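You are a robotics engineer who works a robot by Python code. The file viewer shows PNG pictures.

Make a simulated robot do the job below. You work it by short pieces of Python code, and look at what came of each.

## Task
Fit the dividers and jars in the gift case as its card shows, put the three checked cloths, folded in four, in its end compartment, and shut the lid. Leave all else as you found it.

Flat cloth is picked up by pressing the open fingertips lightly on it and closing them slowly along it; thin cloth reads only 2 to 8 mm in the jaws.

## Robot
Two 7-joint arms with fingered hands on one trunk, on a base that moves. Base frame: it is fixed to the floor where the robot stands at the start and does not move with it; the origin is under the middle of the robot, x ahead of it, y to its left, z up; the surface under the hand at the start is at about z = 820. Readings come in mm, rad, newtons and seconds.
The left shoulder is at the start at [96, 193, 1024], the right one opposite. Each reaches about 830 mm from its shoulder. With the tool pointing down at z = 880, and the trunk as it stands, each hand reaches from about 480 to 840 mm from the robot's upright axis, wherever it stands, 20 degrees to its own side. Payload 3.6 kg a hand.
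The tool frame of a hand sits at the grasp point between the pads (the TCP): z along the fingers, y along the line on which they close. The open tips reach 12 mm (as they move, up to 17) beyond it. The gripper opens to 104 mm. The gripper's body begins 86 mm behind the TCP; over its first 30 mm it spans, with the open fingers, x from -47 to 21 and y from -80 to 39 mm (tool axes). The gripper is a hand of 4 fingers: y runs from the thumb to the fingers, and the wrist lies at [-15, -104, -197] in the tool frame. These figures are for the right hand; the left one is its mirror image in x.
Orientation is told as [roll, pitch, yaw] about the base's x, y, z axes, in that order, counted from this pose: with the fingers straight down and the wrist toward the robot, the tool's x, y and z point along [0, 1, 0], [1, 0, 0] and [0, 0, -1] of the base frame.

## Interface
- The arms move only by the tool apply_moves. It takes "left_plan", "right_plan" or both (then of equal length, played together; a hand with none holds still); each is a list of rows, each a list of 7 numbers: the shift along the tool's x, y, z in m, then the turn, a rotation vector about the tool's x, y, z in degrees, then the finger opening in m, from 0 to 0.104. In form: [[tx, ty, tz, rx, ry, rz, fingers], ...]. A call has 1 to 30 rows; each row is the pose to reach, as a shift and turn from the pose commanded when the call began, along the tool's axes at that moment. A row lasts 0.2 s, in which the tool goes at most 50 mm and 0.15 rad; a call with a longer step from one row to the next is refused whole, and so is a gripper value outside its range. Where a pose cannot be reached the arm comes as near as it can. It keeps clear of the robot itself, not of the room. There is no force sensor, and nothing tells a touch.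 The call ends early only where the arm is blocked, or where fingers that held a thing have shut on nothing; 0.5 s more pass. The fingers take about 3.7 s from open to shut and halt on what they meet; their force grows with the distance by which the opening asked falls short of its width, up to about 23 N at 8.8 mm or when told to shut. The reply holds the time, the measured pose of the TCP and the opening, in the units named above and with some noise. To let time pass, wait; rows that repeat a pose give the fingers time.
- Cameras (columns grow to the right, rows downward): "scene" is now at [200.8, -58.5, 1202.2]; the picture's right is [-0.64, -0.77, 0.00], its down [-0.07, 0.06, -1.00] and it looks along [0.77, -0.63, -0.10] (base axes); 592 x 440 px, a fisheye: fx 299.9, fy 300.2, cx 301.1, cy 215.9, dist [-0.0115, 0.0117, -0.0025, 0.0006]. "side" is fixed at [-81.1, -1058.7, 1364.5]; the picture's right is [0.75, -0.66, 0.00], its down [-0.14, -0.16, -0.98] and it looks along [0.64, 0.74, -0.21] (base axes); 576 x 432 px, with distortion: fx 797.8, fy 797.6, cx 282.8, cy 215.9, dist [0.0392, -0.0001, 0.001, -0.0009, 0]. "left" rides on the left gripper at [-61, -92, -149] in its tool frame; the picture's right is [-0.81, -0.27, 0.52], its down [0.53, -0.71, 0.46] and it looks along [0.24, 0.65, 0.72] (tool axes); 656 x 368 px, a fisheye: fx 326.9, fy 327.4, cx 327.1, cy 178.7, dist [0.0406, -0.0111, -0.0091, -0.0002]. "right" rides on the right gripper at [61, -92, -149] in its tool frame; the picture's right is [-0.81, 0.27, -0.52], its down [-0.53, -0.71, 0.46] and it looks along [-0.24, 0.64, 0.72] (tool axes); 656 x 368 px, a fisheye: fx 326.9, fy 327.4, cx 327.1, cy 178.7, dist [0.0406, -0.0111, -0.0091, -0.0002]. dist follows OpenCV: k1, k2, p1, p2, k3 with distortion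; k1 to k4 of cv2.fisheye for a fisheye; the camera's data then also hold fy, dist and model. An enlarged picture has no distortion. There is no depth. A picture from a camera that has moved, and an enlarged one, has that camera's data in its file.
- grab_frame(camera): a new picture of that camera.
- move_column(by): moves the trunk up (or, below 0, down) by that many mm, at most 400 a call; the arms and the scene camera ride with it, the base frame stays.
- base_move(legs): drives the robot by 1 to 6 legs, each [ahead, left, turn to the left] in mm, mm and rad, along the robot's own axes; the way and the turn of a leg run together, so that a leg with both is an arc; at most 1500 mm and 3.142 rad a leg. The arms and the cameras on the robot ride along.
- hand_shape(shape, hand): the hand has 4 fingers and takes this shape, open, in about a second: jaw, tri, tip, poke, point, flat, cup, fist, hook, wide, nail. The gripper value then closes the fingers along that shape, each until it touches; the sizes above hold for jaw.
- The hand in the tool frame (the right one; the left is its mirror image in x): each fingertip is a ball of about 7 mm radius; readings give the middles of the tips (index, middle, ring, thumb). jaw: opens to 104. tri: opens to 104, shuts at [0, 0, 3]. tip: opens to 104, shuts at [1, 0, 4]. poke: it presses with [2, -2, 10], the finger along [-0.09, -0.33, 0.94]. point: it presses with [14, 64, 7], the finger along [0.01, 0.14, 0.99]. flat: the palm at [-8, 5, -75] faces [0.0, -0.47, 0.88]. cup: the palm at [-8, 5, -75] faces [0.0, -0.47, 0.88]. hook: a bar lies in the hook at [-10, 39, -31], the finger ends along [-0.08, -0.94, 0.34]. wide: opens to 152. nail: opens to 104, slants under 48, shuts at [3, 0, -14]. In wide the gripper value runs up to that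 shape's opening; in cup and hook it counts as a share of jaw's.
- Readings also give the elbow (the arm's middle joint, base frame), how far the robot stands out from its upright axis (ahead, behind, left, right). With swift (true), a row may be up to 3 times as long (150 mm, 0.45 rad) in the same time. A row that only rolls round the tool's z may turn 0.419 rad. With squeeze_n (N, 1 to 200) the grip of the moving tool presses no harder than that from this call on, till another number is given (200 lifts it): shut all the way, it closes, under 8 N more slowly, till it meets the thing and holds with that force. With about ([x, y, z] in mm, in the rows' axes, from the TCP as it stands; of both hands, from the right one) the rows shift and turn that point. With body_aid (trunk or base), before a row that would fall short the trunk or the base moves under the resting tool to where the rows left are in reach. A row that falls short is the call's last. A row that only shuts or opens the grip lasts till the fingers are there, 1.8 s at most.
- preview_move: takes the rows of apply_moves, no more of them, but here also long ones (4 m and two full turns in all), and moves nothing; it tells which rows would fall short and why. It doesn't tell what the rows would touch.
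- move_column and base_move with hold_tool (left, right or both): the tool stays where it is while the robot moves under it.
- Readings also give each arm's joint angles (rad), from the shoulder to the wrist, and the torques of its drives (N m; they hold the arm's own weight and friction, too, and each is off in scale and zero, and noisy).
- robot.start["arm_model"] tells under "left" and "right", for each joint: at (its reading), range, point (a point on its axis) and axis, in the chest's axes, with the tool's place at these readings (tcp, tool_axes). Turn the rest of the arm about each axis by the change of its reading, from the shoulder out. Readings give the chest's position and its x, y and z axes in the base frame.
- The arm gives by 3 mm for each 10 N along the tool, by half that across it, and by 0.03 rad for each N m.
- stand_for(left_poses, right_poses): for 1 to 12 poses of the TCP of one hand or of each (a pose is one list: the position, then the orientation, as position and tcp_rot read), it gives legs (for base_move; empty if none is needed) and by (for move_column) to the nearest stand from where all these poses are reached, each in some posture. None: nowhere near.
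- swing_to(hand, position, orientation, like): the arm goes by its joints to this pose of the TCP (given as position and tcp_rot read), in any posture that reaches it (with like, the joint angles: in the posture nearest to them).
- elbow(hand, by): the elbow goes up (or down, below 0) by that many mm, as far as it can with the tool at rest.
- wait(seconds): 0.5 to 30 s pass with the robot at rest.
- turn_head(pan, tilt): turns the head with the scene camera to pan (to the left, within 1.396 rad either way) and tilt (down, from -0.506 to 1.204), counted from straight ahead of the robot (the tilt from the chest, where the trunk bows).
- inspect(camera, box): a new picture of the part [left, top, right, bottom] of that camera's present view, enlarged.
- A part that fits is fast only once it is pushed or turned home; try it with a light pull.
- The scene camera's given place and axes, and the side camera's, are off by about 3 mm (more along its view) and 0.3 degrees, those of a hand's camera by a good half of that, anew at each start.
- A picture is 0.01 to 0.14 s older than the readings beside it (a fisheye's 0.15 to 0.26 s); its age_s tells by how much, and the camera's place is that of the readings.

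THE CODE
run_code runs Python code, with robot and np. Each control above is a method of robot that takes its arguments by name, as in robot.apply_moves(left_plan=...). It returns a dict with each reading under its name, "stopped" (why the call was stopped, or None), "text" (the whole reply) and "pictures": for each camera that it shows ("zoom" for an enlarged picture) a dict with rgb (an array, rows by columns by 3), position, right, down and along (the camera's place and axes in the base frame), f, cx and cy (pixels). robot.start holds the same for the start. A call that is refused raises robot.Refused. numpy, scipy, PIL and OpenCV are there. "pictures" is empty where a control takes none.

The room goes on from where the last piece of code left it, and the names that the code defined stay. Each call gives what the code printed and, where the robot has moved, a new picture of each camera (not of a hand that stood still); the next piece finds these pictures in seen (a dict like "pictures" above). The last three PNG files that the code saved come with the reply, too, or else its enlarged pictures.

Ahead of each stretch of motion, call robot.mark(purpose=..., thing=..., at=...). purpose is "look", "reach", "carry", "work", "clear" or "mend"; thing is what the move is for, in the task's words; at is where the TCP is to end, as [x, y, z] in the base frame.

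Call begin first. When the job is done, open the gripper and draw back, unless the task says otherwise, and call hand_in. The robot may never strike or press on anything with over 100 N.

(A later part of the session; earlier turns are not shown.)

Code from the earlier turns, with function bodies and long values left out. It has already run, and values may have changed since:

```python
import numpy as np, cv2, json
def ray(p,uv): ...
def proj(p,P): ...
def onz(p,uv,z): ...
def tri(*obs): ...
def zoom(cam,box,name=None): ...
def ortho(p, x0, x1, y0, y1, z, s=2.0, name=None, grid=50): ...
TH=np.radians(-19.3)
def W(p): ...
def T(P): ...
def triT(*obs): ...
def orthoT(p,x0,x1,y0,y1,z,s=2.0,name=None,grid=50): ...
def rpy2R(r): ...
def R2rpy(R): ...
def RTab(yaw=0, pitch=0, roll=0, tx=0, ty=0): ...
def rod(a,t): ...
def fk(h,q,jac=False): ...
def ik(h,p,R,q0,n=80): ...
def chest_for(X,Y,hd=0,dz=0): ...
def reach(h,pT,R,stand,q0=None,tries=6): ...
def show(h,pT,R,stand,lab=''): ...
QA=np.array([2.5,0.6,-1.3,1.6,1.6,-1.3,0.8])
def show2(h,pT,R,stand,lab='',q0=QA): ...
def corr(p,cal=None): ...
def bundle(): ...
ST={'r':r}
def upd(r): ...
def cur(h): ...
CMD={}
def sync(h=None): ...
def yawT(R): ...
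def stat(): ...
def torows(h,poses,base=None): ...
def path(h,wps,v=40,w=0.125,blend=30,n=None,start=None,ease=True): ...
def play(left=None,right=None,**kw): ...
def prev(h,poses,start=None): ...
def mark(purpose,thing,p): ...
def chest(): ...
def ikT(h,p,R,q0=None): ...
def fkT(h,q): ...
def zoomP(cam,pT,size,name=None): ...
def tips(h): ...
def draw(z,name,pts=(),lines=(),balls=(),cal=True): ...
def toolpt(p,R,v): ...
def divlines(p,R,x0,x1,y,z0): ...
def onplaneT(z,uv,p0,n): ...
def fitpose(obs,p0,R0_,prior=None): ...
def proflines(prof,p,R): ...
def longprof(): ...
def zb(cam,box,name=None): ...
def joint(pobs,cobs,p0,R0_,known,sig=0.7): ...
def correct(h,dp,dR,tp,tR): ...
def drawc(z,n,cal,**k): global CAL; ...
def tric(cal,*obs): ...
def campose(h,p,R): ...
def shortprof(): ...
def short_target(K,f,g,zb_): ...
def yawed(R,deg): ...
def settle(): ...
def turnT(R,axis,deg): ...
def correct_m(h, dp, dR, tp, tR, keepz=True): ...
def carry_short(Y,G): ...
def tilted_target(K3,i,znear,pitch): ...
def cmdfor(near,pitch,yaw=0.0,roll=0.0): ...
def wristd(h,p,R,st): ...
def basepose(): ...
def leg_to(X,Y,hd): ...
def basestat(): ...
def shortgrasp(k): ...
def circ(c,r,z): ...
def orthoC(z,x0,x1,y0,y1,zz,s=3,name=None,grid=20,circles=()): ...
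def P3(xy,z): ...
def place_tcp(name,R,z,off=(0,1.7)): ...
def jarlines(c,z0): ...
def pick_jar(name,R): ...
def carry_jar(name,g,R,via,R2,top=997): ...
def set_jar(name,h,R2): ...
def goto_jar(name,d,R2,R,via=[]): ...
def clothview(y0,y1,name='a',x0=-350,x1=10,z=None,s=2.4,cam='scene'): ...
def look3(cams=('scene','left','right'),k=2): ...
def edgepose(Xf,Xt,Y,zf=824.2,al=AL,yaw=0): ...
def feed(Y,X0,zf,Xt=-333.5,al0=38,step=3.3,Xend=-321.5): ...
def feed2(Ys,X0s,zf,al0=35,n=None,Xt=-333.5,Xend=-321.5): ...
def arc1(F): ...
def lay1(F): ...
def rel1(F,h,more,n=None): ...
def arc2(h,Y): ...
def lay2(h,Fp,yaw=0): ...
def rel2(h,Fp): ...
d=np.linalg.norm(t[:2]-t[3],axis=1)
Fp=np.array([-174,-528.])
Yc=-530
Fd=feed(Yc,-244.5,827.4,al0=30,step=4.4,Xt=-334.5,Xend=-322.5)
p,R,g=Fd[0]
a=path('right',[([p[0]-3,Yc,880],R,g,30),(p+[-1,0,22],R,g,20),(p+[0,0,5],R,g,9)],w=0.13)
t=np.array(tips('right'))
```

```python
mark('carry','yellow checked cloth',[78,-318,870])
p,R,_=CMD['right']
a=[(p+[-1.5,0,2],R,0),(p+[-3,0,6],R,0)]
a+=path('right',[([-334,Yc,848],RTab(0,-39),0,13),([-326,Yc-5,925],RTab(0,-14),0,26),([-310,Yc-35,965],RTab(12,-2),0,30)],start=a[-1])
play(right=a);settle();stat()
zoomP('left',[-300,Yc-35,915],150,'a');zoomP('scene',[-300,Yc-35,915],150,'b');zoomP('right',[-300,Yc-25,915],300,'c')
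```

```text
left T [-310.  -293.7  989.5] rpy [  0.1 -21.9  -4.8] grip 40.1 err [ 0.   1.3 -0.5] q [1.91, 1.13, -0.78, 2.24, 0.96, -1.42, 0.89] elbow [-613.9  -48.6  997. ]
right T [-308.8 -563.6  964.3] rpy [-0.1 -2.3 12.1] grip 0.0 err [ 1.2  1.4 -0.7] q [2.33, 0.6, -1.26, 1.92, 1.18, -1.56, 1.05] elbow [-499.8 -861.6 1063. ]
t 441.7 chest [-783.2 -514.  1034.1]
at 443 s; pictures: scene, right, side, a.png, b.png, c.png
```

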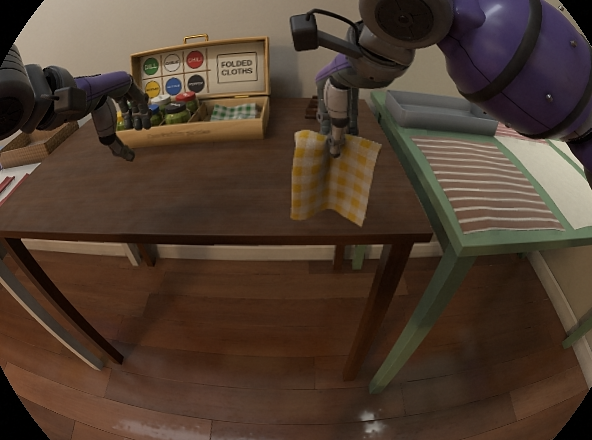

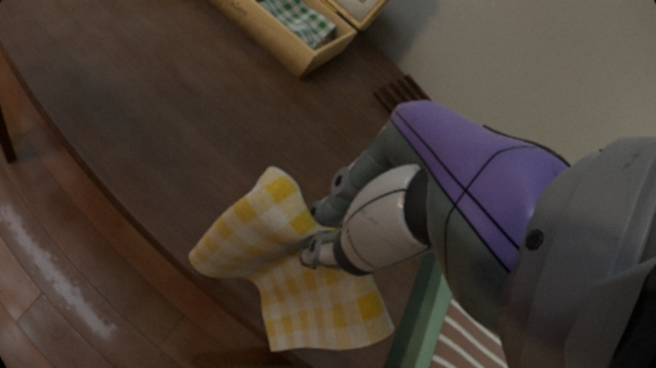

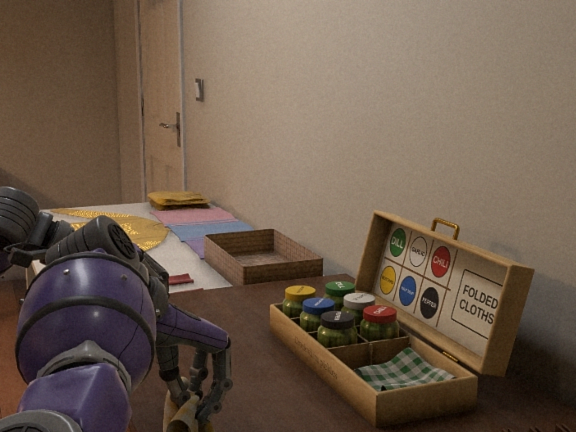

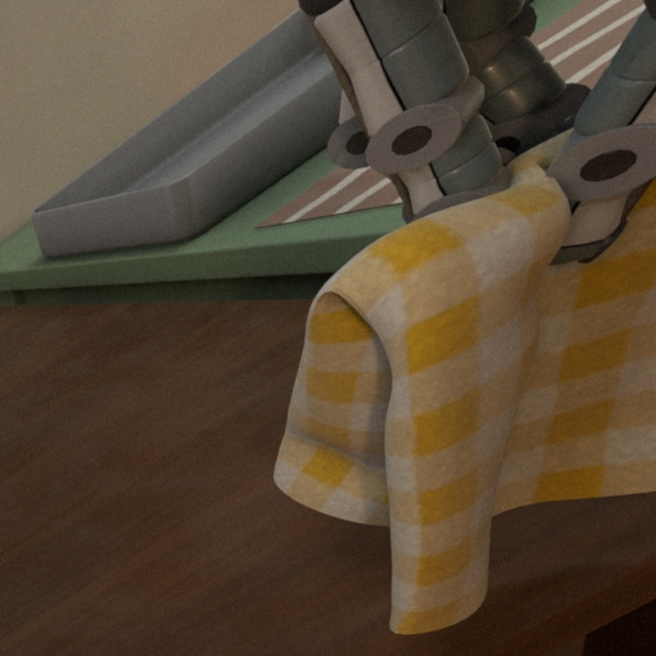

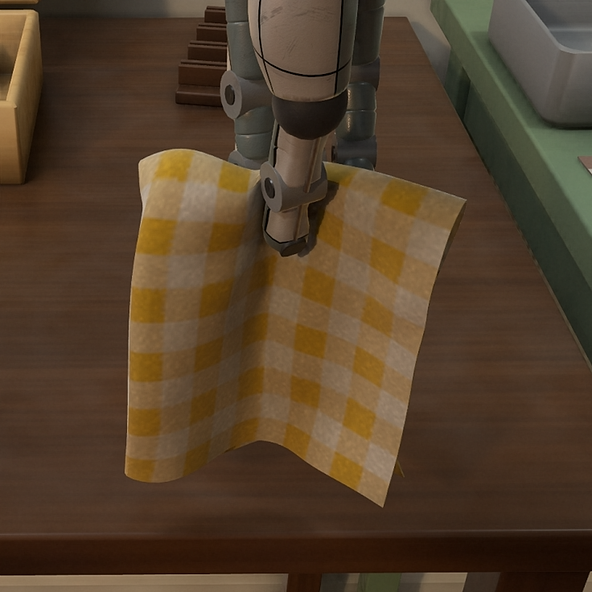

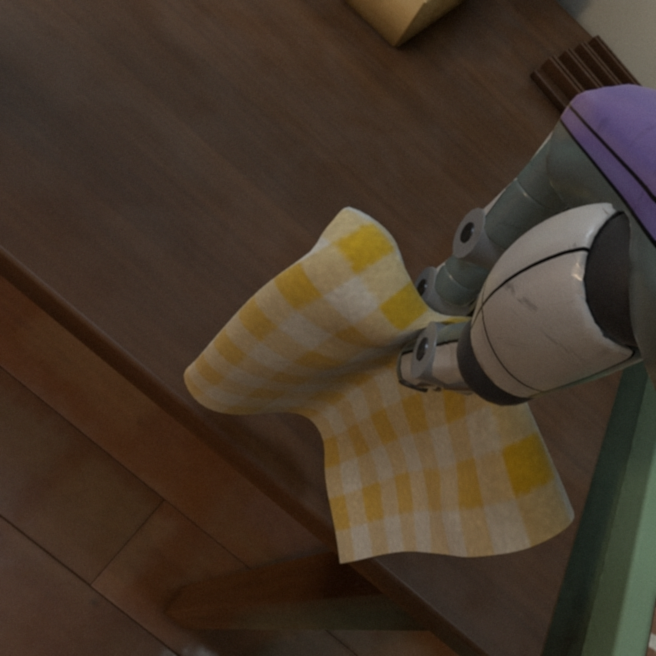

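```python
def lidpose(th,al,Y=-216.5,hinge=(176,871),r=199.5,a0=68.8):
    a=np.radians(a0+th);return np.array([hinge[0]+r*np.cos(a),Y,hinge[1]+r*np.sin(a)]),RTab(0,-al)
def chk(h,st,dz,poses):
    q=QA
    for p,R in poses:
        q,e,el,k=reach(h,np.array(p)-[0,0,dz],R,st,q,1);print('  ',np.round(p).tolist(),'err %.1f'%e,np.round(q,2).tolist(),(el+[0,0,dz]).round().tolist())
for st in((-525,-260,0),(-540,-300,0)):
    print('cloth',st);chk('right',st,0,[([78,-510,960],RTab(90,-2)),([78,-420,900],RTab(90,-2)),([78,-318,870],RTab(90,-2))])
    for dz in(0,70):
        print('lid left',st,dz);chk('left',st,dz,[lidpose(t,15+40*t/105) for t in(0,35,70,105)])
print('now');chk('right',(-864,-515,0),0,[([-265,-740,975],RTab(90,-2))])
```

```text
cloth (-525, -260, 0)
   [78, -510, 960] err 0.0 [2.27, 0.71, -1.15, 0.92, 2.0, -1.77, -1.2] [-177.0, -637.0, 1051.0]
   [78, -420, 900] err 0.0 [2.13, 0.68, -1.17, 1.17, 1.97, -1.53, -1.04] [-169.0, -627.0, 1015.0]
   [78, -318, 870] err 0.0 [2.1, 0.51, -1.23, 1.23, 1.9, -1.37, -0.89] [-145.0, -582.0, 1001.0]
lid left (-525, -260, 0) 0
   [248.0, -216.0, 1057.0] err 0.1 [2.55, 0.14, -1.51, 0.79, 1.17, -1.16, 0.71] [-134.0, -52.0, 1129.0]
   [128.0, -216.0, 1065.0] err 0.0 [2.63, 0.52, -1.58, 1.76, 0.88, -1.35, 1.32] [-169.0, 61.0, 1141.0]
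   [26.0, -216.0, 1002.0] err 0.0 [2.58, 0.6, -1.71, 2.35, 0.48, -1.67, 1.75] [-172.0, 85.0, 1118.0]
   [-22.0, -216.0, 893.0] err 0.0 [2.01, 0.55, -1.85, 2.48, -0.41, -1.98, 1.66] [-156.0, 72.0, 959.0]
lid left (-525, -260, 0) 70
   [248.0, -216.0, 1057.0] err 0.0 [2.44, 0.23, -1.56, 0.98, 1.06, -1.11, 0.87] [-127.0, -26.0, 1165.0]
   [128.0, -216.0, 1065.0] err 0.1 [2.51, 0.54, -1.63, 1.86, 0.72, -1.34, 1.44] [-159.0, 69.0, 1175.0]
   [26.0, -216.0, 1002.0] err 0.0 [2.4, 0.58, -1.81, 2.37, 0.25, -1.72, 1.81] [-157.0, 81.0, 1138.0]
   [-22.0, -216.0, 893.0] err 0.1 [1.93, 0.51, -2.04, 2.35, -0.55, -1.97, 1.81] [-159.0, 63.0, 1003.0]
cloth (-540, -300, 0)
   [78, -510, 960] err 0.0 [2.28, 0.62, -1.16, 0.88, 1.99, -1.73, -1.16] [-177.0, -653.0, 1053.0]
   [78, -420, 900] err 0.0 [2.15, 0.56, -1.19, 1.09, 1.95, -1.51, -1.01] [-166.0, -637.0, 1018.0]
   [78, -318, 870] err 0.0 [2.12, 0.38, -1.24, 1.1, 1.88, -1.36, -0.89] [-145.0, -584.0, 1006.0]
lid left (-540, -300, 0) 0
   [248.0, -216.0, 1057.0] err 0.0 [2.53, 0.18, -1.49, 0.71, 1.19, -1.12, 0.6] [-149.0, -81.0, 1125.0]
   [128.0, -216.0, 1065.0] err 0.0 [2.61, 0.61, -1.56, 1.74, 0.88, -1.29, 1.23] [-193.0, 47.0, 1129.0]
   [26.0, -216.0, 1002.0] err 0.0 [2.52, 0.76, -1.67, 2.36, 0.44, -1.56, 1.65] [-209.0, 86.0, 1096.0]
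   [-22.0, -216.0, 893.0] err 5.1 [2.26, 0.63, -2.11, 2.48, -0.32, -1.91, 1.91] [-178.0, 57.0, 1021.0]
lid left (-540, -300, 0) 70
   [248.0, -216.0, 1057.0] err 0.0 [2.43, 0.28, -1.53, 0.93, 1.09, -1.06, 0.76] [-143.0, -50.0, 1160.0]
   [128.0, -216.0, 1065.0] err 0.1 [2.48, 0.64, -1.6, 1.84, 0.72, -1.27, 1.35] [-186.0, 56.0, 1163.0]
   [26.0, -216.0, 1002.0] err 0.0 [2.34, 0.75, -1.76, 2.38, 0.19, -1.59, 1.71] [-198.0, 85.0, 1120.0]
   [-22.0, -216.0, 893.0] err 0.0 [2.01, 0.65, -2.12, 2.37, -0.55, -1.86, 1.9] [-189.0, 62.0, 1027.0]
now
   [-265, -740, 975] err 0.0 [2.29, 0.7, -1.14, 0.98, 2.01, -1.75, -1.12] [-514.0, -888.0, 1055.0]
at 443 s; pictures: none, as the robot has not moved
```

```python
st=(-540,-385,0)
chk('right',st,0,[([76,-505,950],RTab(90,-2)),([76,-460,925],RTab(90,-2)),([76,-420,902],RTab(90,-2)),([76,-318,900],RTab(90,-2)),([76,-318,868],RTab(90,-2))])
tgt=np.array([76-(st[0]+864),-505-(st[1]+515),950.]);print(tgt)
a=path('right',[(tgt,RTab(90,-2),0,30)],w=0.125)
prev('right',a)
print('left will be at',cur('left')[0]+[st[0]+864,st[1]+515,0])
```

```text
[76, -505, 950] err 0.1 [2.25, 0.54, -1.17, 1.04, 1.97, -1.58, -0.98] [-163.0, -714.0, 1044.0]
   [76, -460, 925] err 0.1 [2.2, 0.48, -1.2, 1.09, 1.94, -1.49, -0.92] [-155.0, -698.0, 1032.0]
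   [76, -420, 902] err 0.0 [2.17, 0.41, -1.22, 1.1, 1.91, -1.42, -0.88] [-147.0, -678.0, 1021.0]
   [76, -318, 900] err 0.0 [2.2, 0.17, -1.26, 0.96, 1.87, -1.34, -0.81] [-132.0, -602.0, 1029.0]
   [76, -318, 868] err 0.0 [2.14, 0.18, -1.28, 0.98, 1.84, -1.29, -0.82] [-132.0, -606.0, 1011.0]
[-248. -635.  950.]
every row is in reach
right fingertips at the last pose, as now bent (base frame): [[420.0, -441.0, 945.0], [438.0, -450.0, 946.0], [451.0, -457.0, 949.0], [423.0, -455.0, 945.0]]
left will be at [  14.  -163.7  989.5]
at 443 s; pictures: scene, side
```

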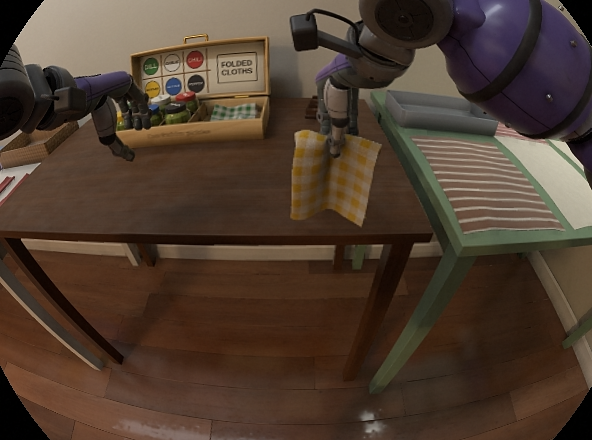

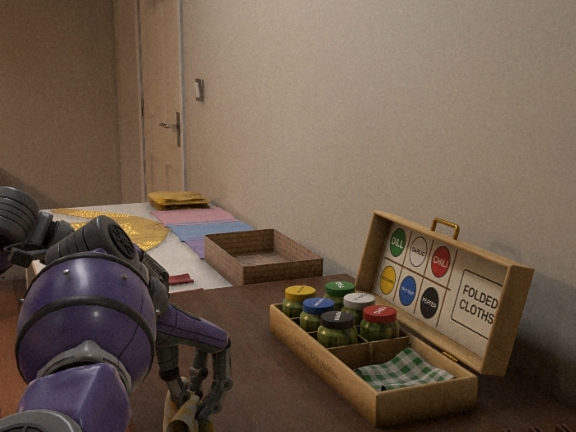

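```python
play(right=a);settle();stat()
zoomP('left',[-248,-630,905],150,'a');zoomP('scene',[-248,-635,905],130,'b');zoomP('right',[-248,-635,905],300,'c')
```

```text
left T [-310.  -293.6  989.5] rpy [  0.1 -21.9  -4.8] grip 40.1 err [ 0.   1.4 -0.5] q [1.9, 1.14, -0.79, 2.25, 0.95, -1.41, 0.89] elbow [-615.2  -48.   998. ]
right T [-247.3 -634.2  949.5] rpy [ 0.1 -2.  90. ] grip 0.0 err [ 0.7  0.8 -0.5] q [2.19, 0.5, -1.04, 1.02, 1.87, -1.64, -0.97] elbow [-483.4 -835.8 1033. ]
t 446.2 chest [-783.8 -513.9 1036.6]
at 446 s; pictures: scene, right, side, a.png, b.png, c.png
```

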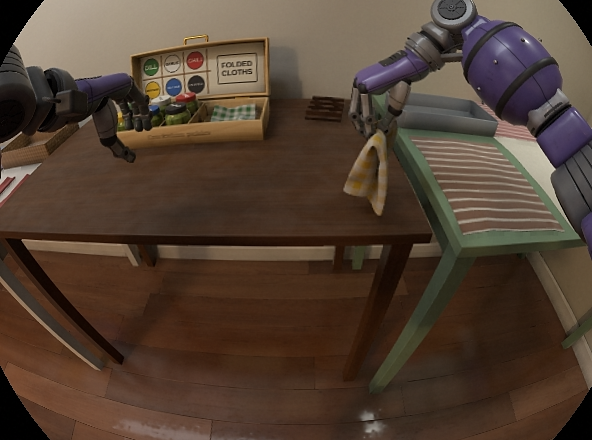

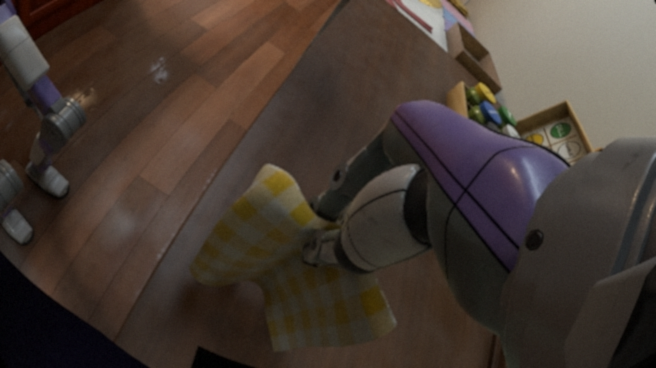

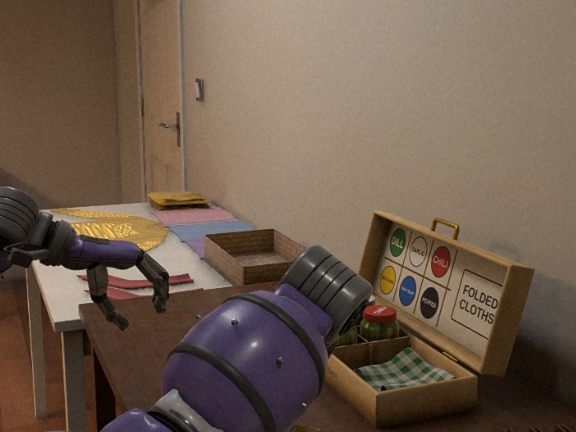

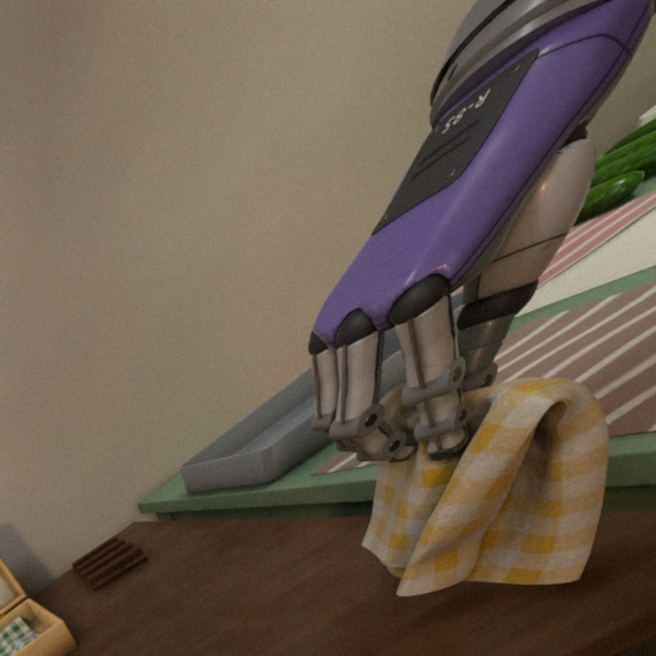

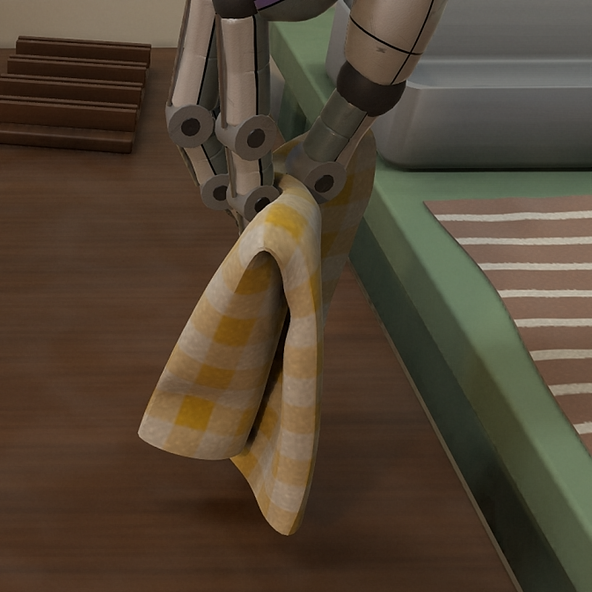

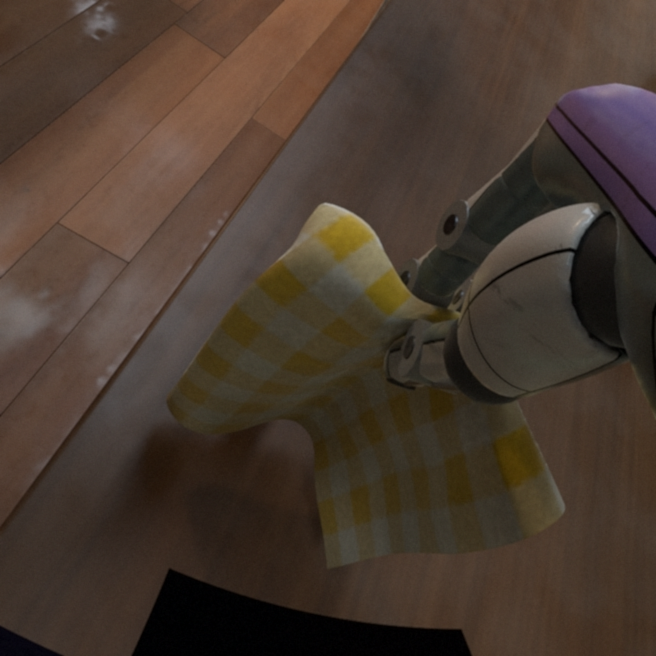

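```python
za=zoomP('left',[-255,-625,895],90,'a');zb_=zoomP('scene',[-255,-625,895],80,'b')
```

```text
at 446 s; pictures: a.png, b.png
```

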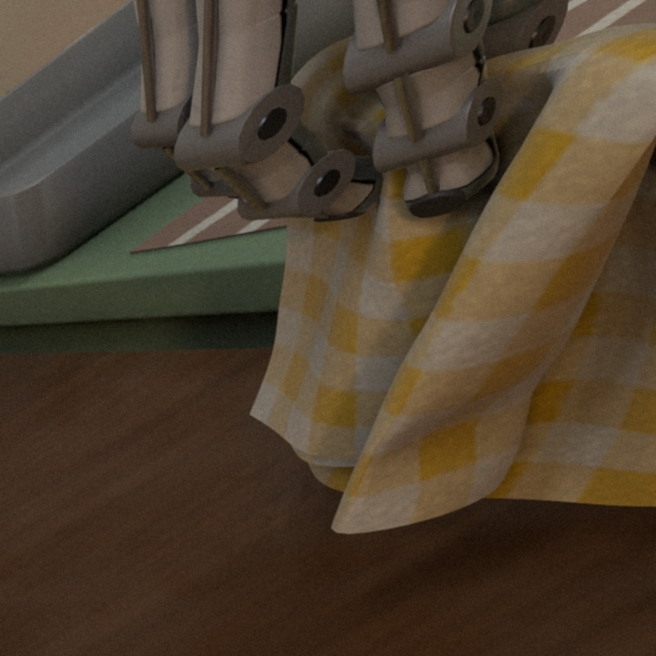

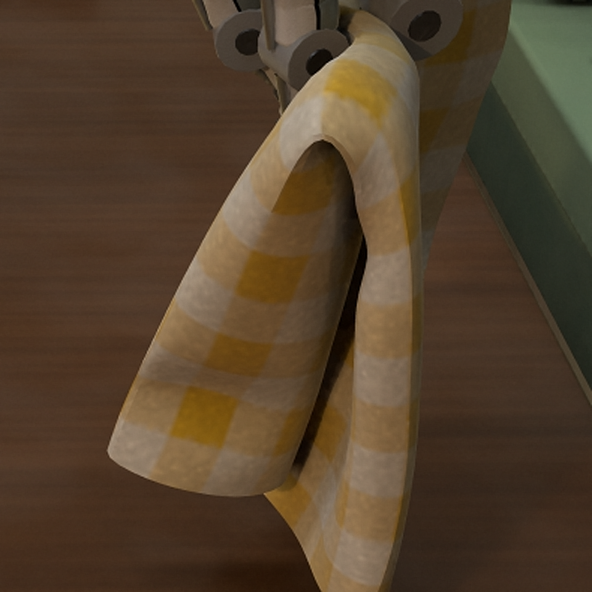

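```python
for lab,ua,ub in(('tip',(334,530),(108,453)),('root',(500,485),(285,485)),('check',(447,452),(203,418))):
    X,e=tri((corr(za),ua),(corr(zb_),ub));print(lab,(T(X)-cur('right')[0]).round(1),e)
```

```text
tip [-12.1  41.  -92.7] [1.0, 1.0]
root [ -16.3   -1.9 -103.7] [2.4, 2.4]
check [-21.6  21.6 -76.8] [0.1, 0.1]
at 446 s; pictures: none, as the robot has not moved
```

```python
upd(robot.base_move(legs=[leg_to(-542,-388,0)]));sync();basestat()
CMD['right']=(CMD['right'][0],CMD['right'][1],0);CMD['left']=(CMD['left'][0],CMD['left'][1],40)
settle();stat()
b,h0=basepose();st=(*T(b)[:2],np.degrees(h0-TH));print(st,wristd('right',[76,-316,895],RTab(90,-2),st))
zoomP('scene',[70,-430,880],200,'a');zoomP('left',[70,-430,880],260,'b');zoomP('side',[70,-420,880],260,'c')
```

```text
base T [-541.7 -390.6] hd -0.3
left T [  11.7 -170.   989.5] rpy [  0.1 -21.9  -4.7] grip 40.1 err [ 0.2 -0.   0.2] q [1.9, 1.14, -0.79, 2.25, 0.95, -1.41, 0.89] elbow [-293.8   75.1  998. ]
right T [  75.  -510.6  949.4] rpy [ 0.2 -2.  90.1] grip 0.0 err [ 0.2 -0.   0.1] q [2.19, 0.5, -1.04, 1.02, 1.87, -1.64, -0.97] elbow [-161.1 -712.3 1032. ]
t 449.3 chest [-461.8 -391.  1036.6]
(np.float64(-541.6172584062208), np.float64(-390.5489378958036), np.float64(-0.3326270948643479)) 564.0261469851271
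at 450 s; pictures: scene, right, left, side, a.png, b.png, c.png
```

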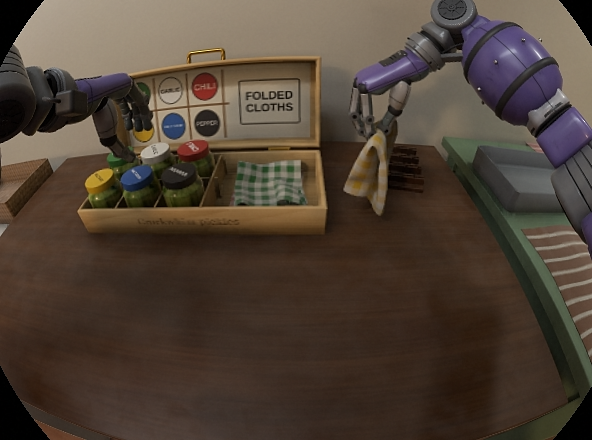

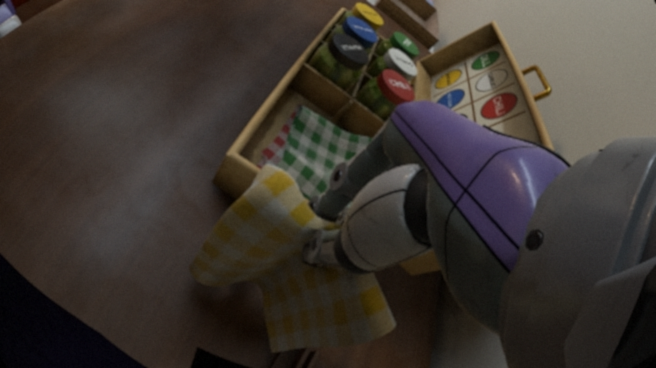

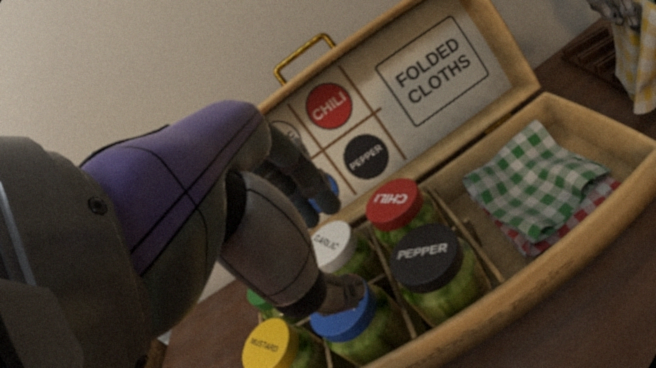

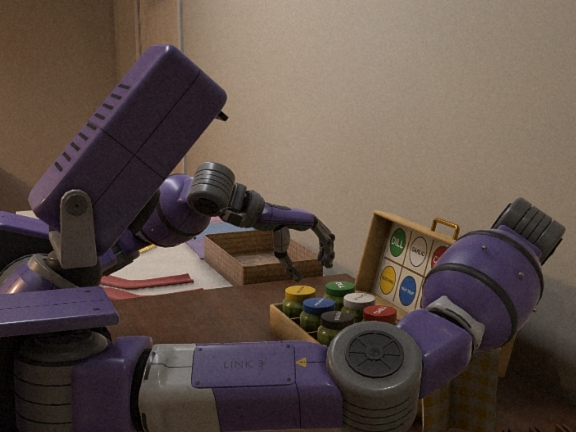

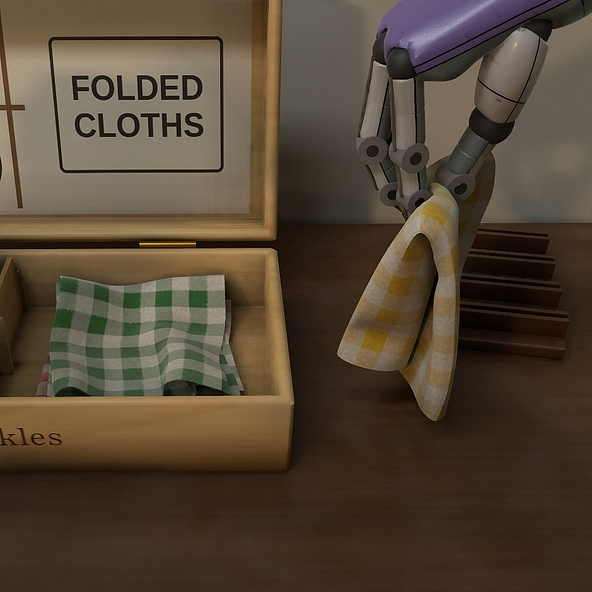

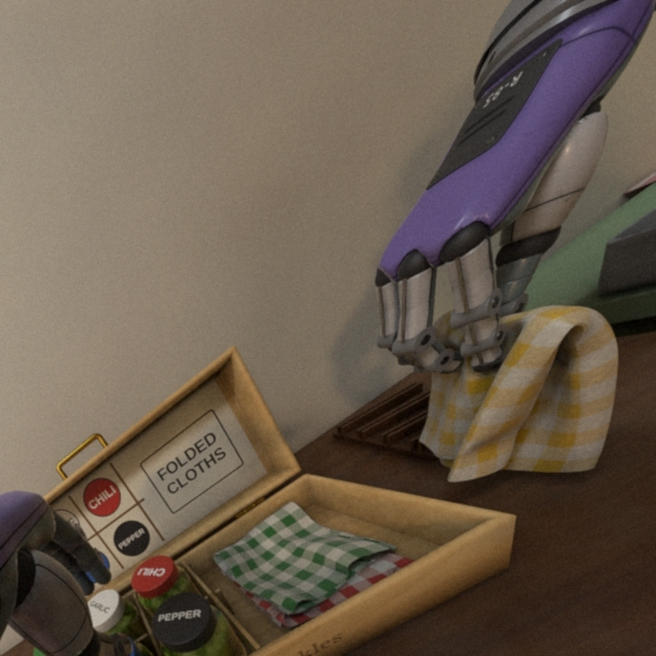

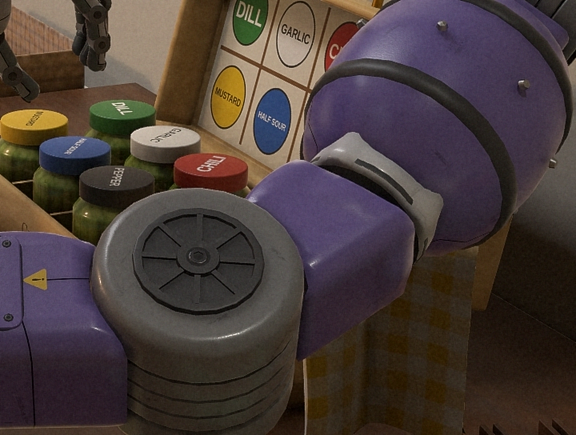

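```python
R=RTab(90,-2)
a=path('right',[([40,-495,936],R,0,18),([36,-474,933],R,0,12),([62,-463,932],R,0,11),([82,-450,930],R,0,11)])
play(right=a);settle();stat()
zoomP('scene',[60,-440,885],120,'a');zoomP('left',[60,-440,885],160,'b');zoomP('right',[60,-440,885],260,'c')
```

```text
left T [  11.7 -170.   989.5] rpy [  0.1 -21.9  -4.7] grip 40.1 err [ 0.2 -0.   0.2] q [1.9, 1.14, -0.79, 2.25, 0.95, -1.41, 0.89] elbow [-293.8   75.1  998. ]
right T [  82.  -450.2  929.8] rpy [-0.2 -2.  90.1] grip 0.0 err [ 0.  -0.2 -0.2] q [2.15, 0.38, -1.04, 1.02, 1.81, -1.56, -0.91] elbow [-148.7 -678.3 1022. ]
t 454.3 chest [-461.8 -391.  1036.6]
at 455 s; pictures: scene, right, side, a.png, b.png, c.png
```

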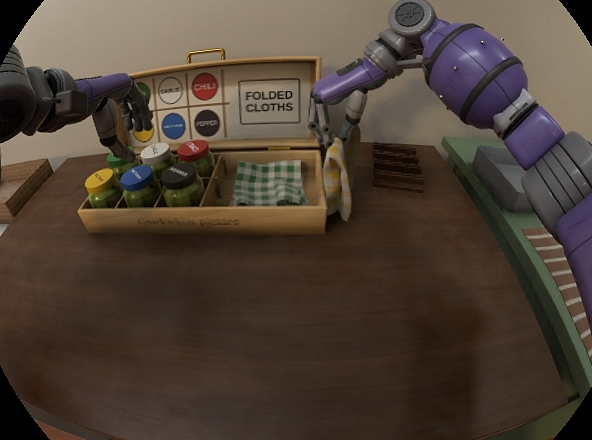

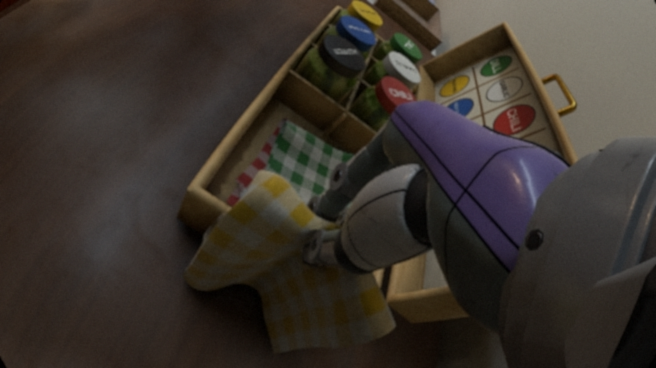

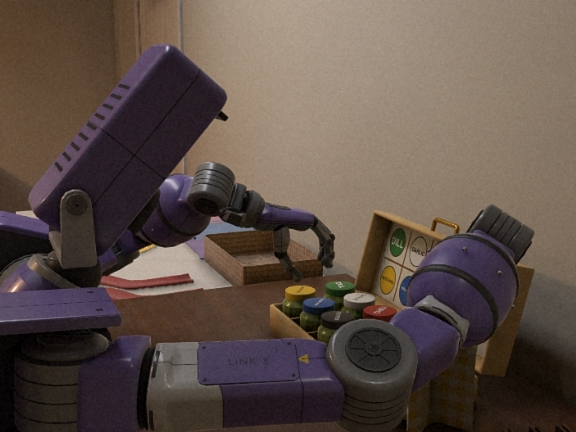

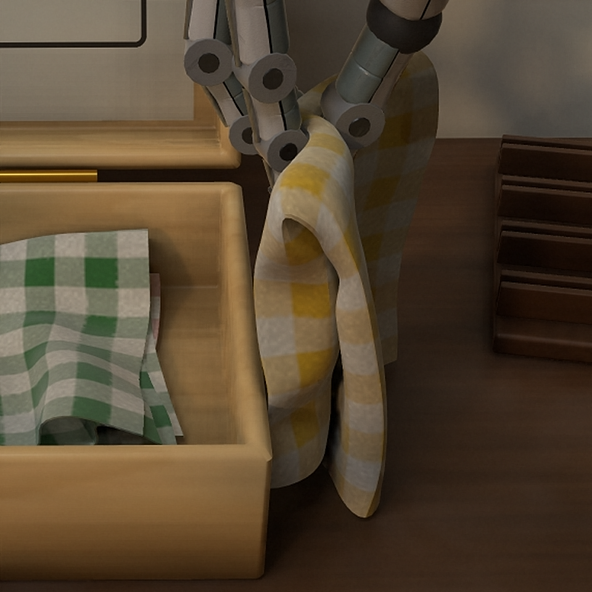

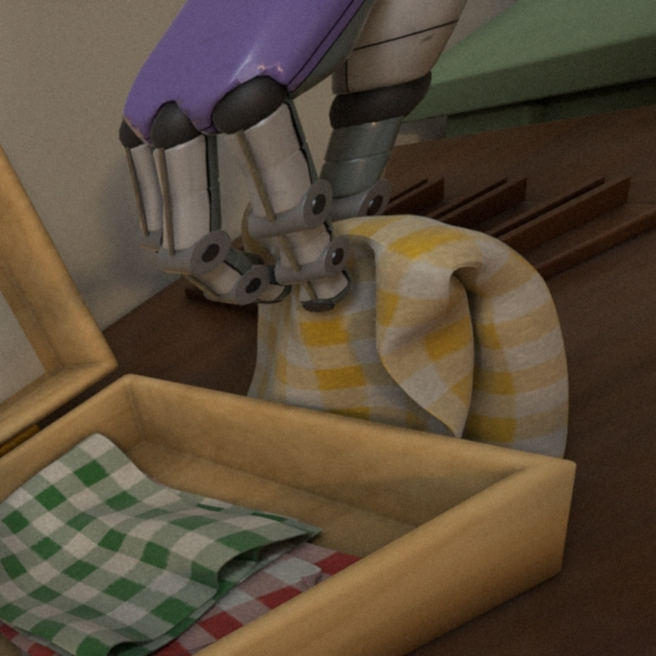

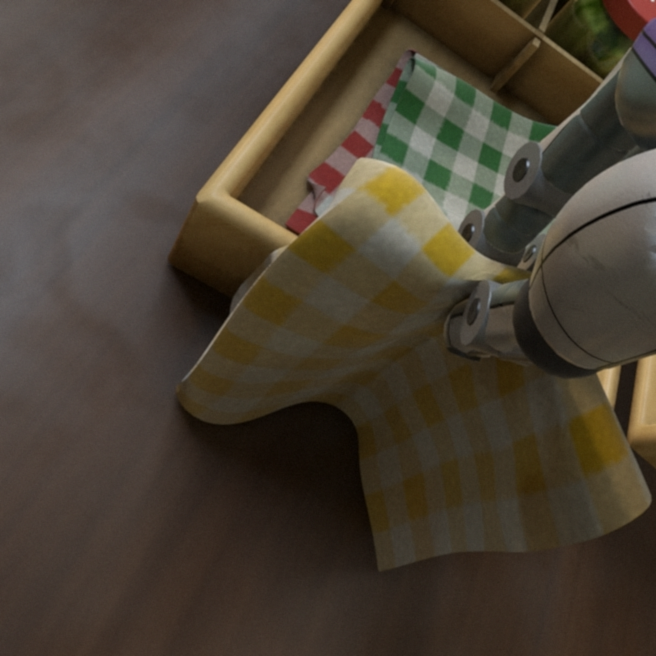

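```python
R=RTab(90,-2)
a=path('right',[([94,-434,908],R,0,14),([100,-405,901],R,0,13),([88,-338,899],R,0,15),([82,-317,888],R,0,13),([82,-316,868],R,0,10)])
play(right=a);settle();stat()
zoomP('scene',[70,-350,860],110,'a');zoomP('left',[70,-345,860],160,'b');zoomP('right',[70,-360,850],260,'c')
```

```text
left T [  11.7 -170.   989.5] rpy [  0.1 -21.9  -4.7] grip 40.1 err [ 0.2 -0.   0.2] q [1.9, 1.14, -0.79, 2.25, 0.95, -1.41, 0.89] elbow [-293.8   75.1  999. ]
right T [  82.6 -315.7  868. ] rpy [-0.2 -2.  90.1] grip 0.0 err [0.6 0.3 0. ] q [2.09, 0.1, -1.13, 0.88, 1.7, -1.36, -0.85] elbow [-134.2 -589.5 1001. ]
t 458.5 chest [-461.9 -391.  1037.1]
at 459 s; pictures: scene, right, side, a.png, b.png, c.png
```

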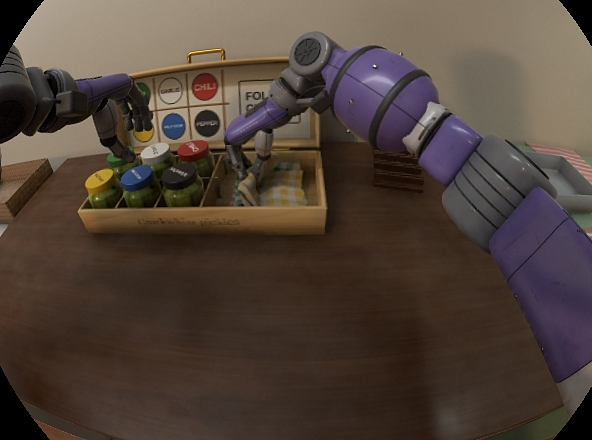

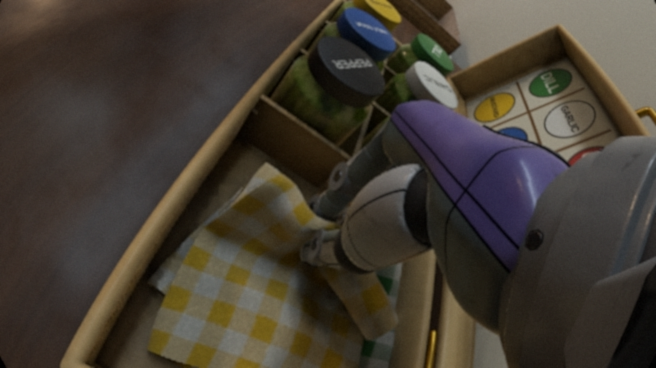

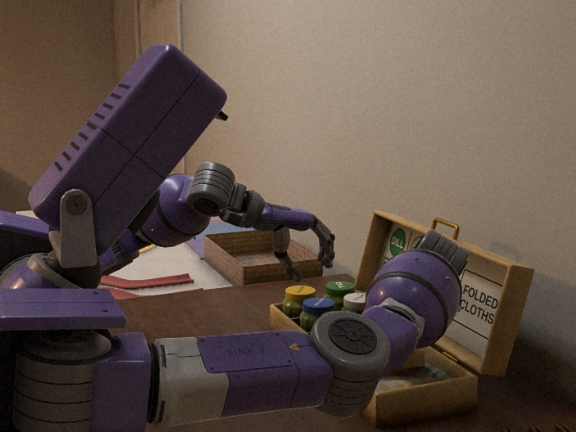

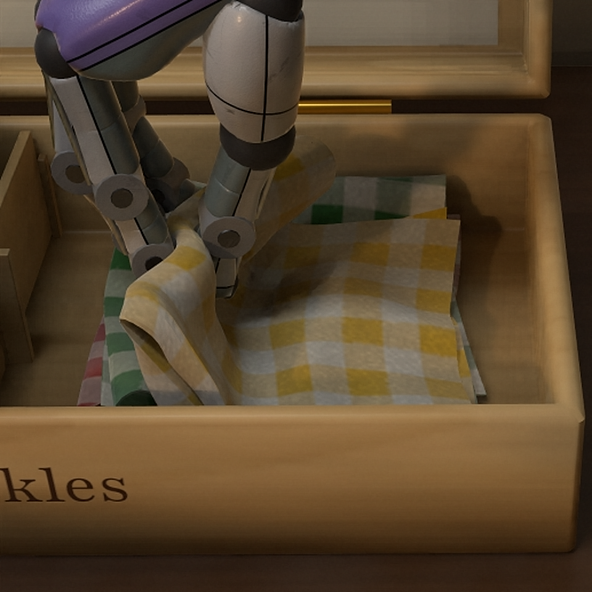

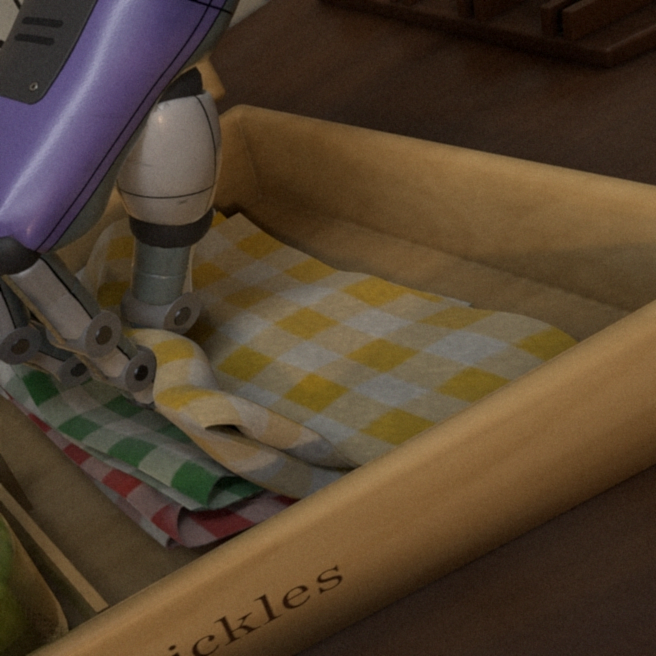

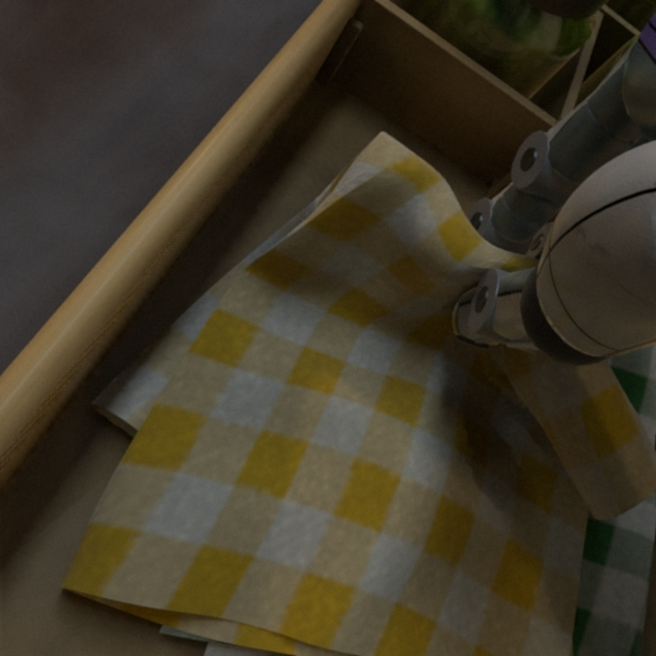

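```python
R=RTab(90,-2);P=np.array([85,-316.])
play(right=path('right',[(P3(P,859),R,0,7)]))
mark('clear','yellow checked cloth',[40,-400,965])
a=[(P3(P,859),R,18),(P3(P+[0,-1],860),R,30),(P3(P+[0,-1],866),R,34)]
a+=path('right',[(P3(P+[0,1],886),R,38,9),(P3(P+[-3,-8],920),R,50,18),([40,-400,965],RTab(65,-6),60,32)],start=a[-1])
play(right=a);settle();stat()
zoomP('scene',[80,-340,860],110,'a');zoomP('left',[80,-340,860],160,'b');zoomP('right',[80,-340,850],200,'c')
```

```text
left T [  11.7 -170.   989.5] rpy [  0.1 -21.9  -4.7] grip 40.1 err [ 0.2 -0.   0.2] q [1.9, 1.14, -0.79, 2.25, 0.95, -1.41, 0.89] elbow [-293.8   75.1  998. ]
right T [  40.  -400.1  964.9] rpy [-0.1 -6.  65. ] grip 57.8 err [-0.  -0.1 -0.1] q [2.18, 0.53, -1.11, 1.55, 1.63, -1.27, -0.13] elbow [-165.1 -722.2 1028. ]
t 463.6 chest [-461.7 -391.1 1036.1]
at 464 s; pictures: scene, right, side, a.png, b.png, c.png
```

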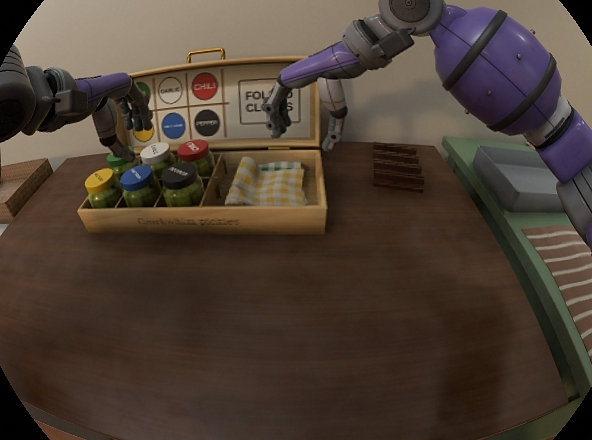

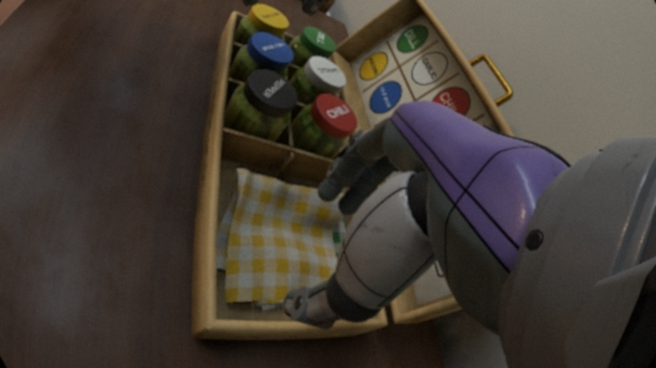

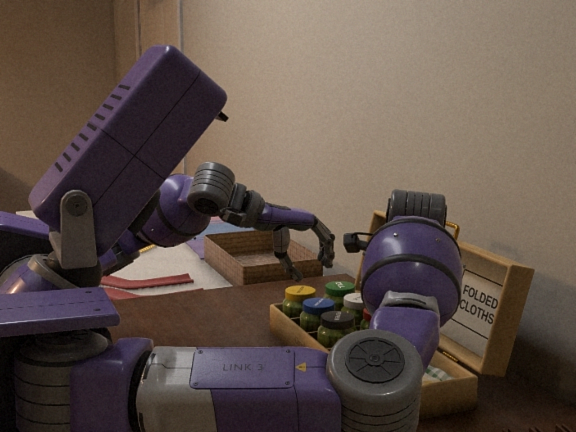

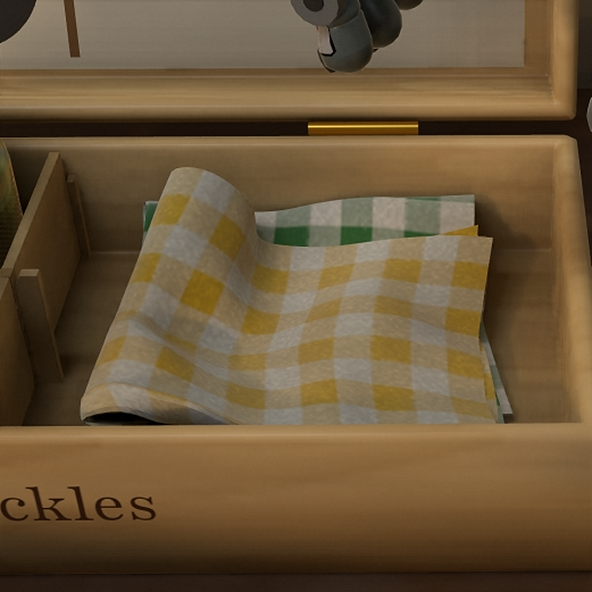

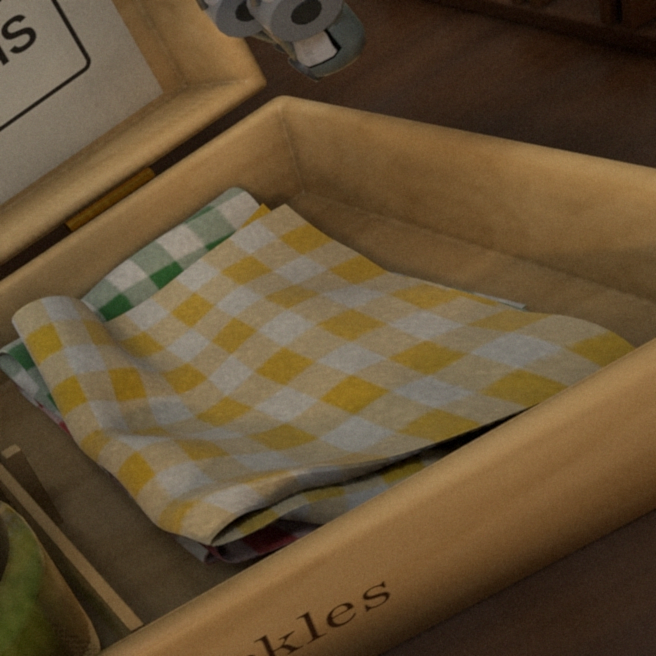

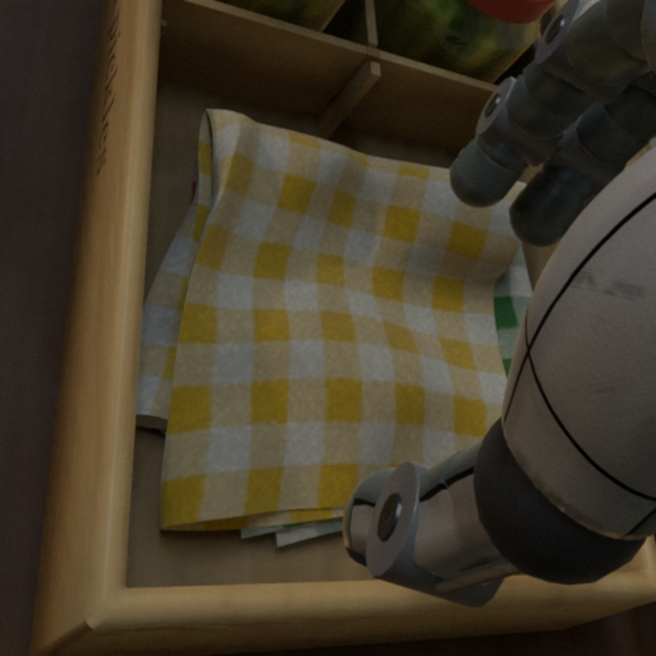

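```python
za=zoomP('scene',[80,-340,860],110);zl=zoomP('left',[80,-340,860],160)
X,e=tri((corr(za),(180,168)),(corr(zl),(22,308)));print('top',T(X).round(1),e)
X,e=tri((corr(za),(492,238)),(corr(zl),(284,205)));print('corner',T(X).round(1),e)
hs=zoomP('scene',[245,-216,1045],70,'a');hl=zoomP('left',[245,-216,1045],100,'b');hr=zoomP('right',[245,-216,1045],100,'c')
```

```text
top [ 143.3 -295.3  874.7] [0.5, 0.5]
corner [ 146.  -405.3  843. ] [0.2, 0.2]
at 464 s; pictures: a.png, b.png, c.png
```

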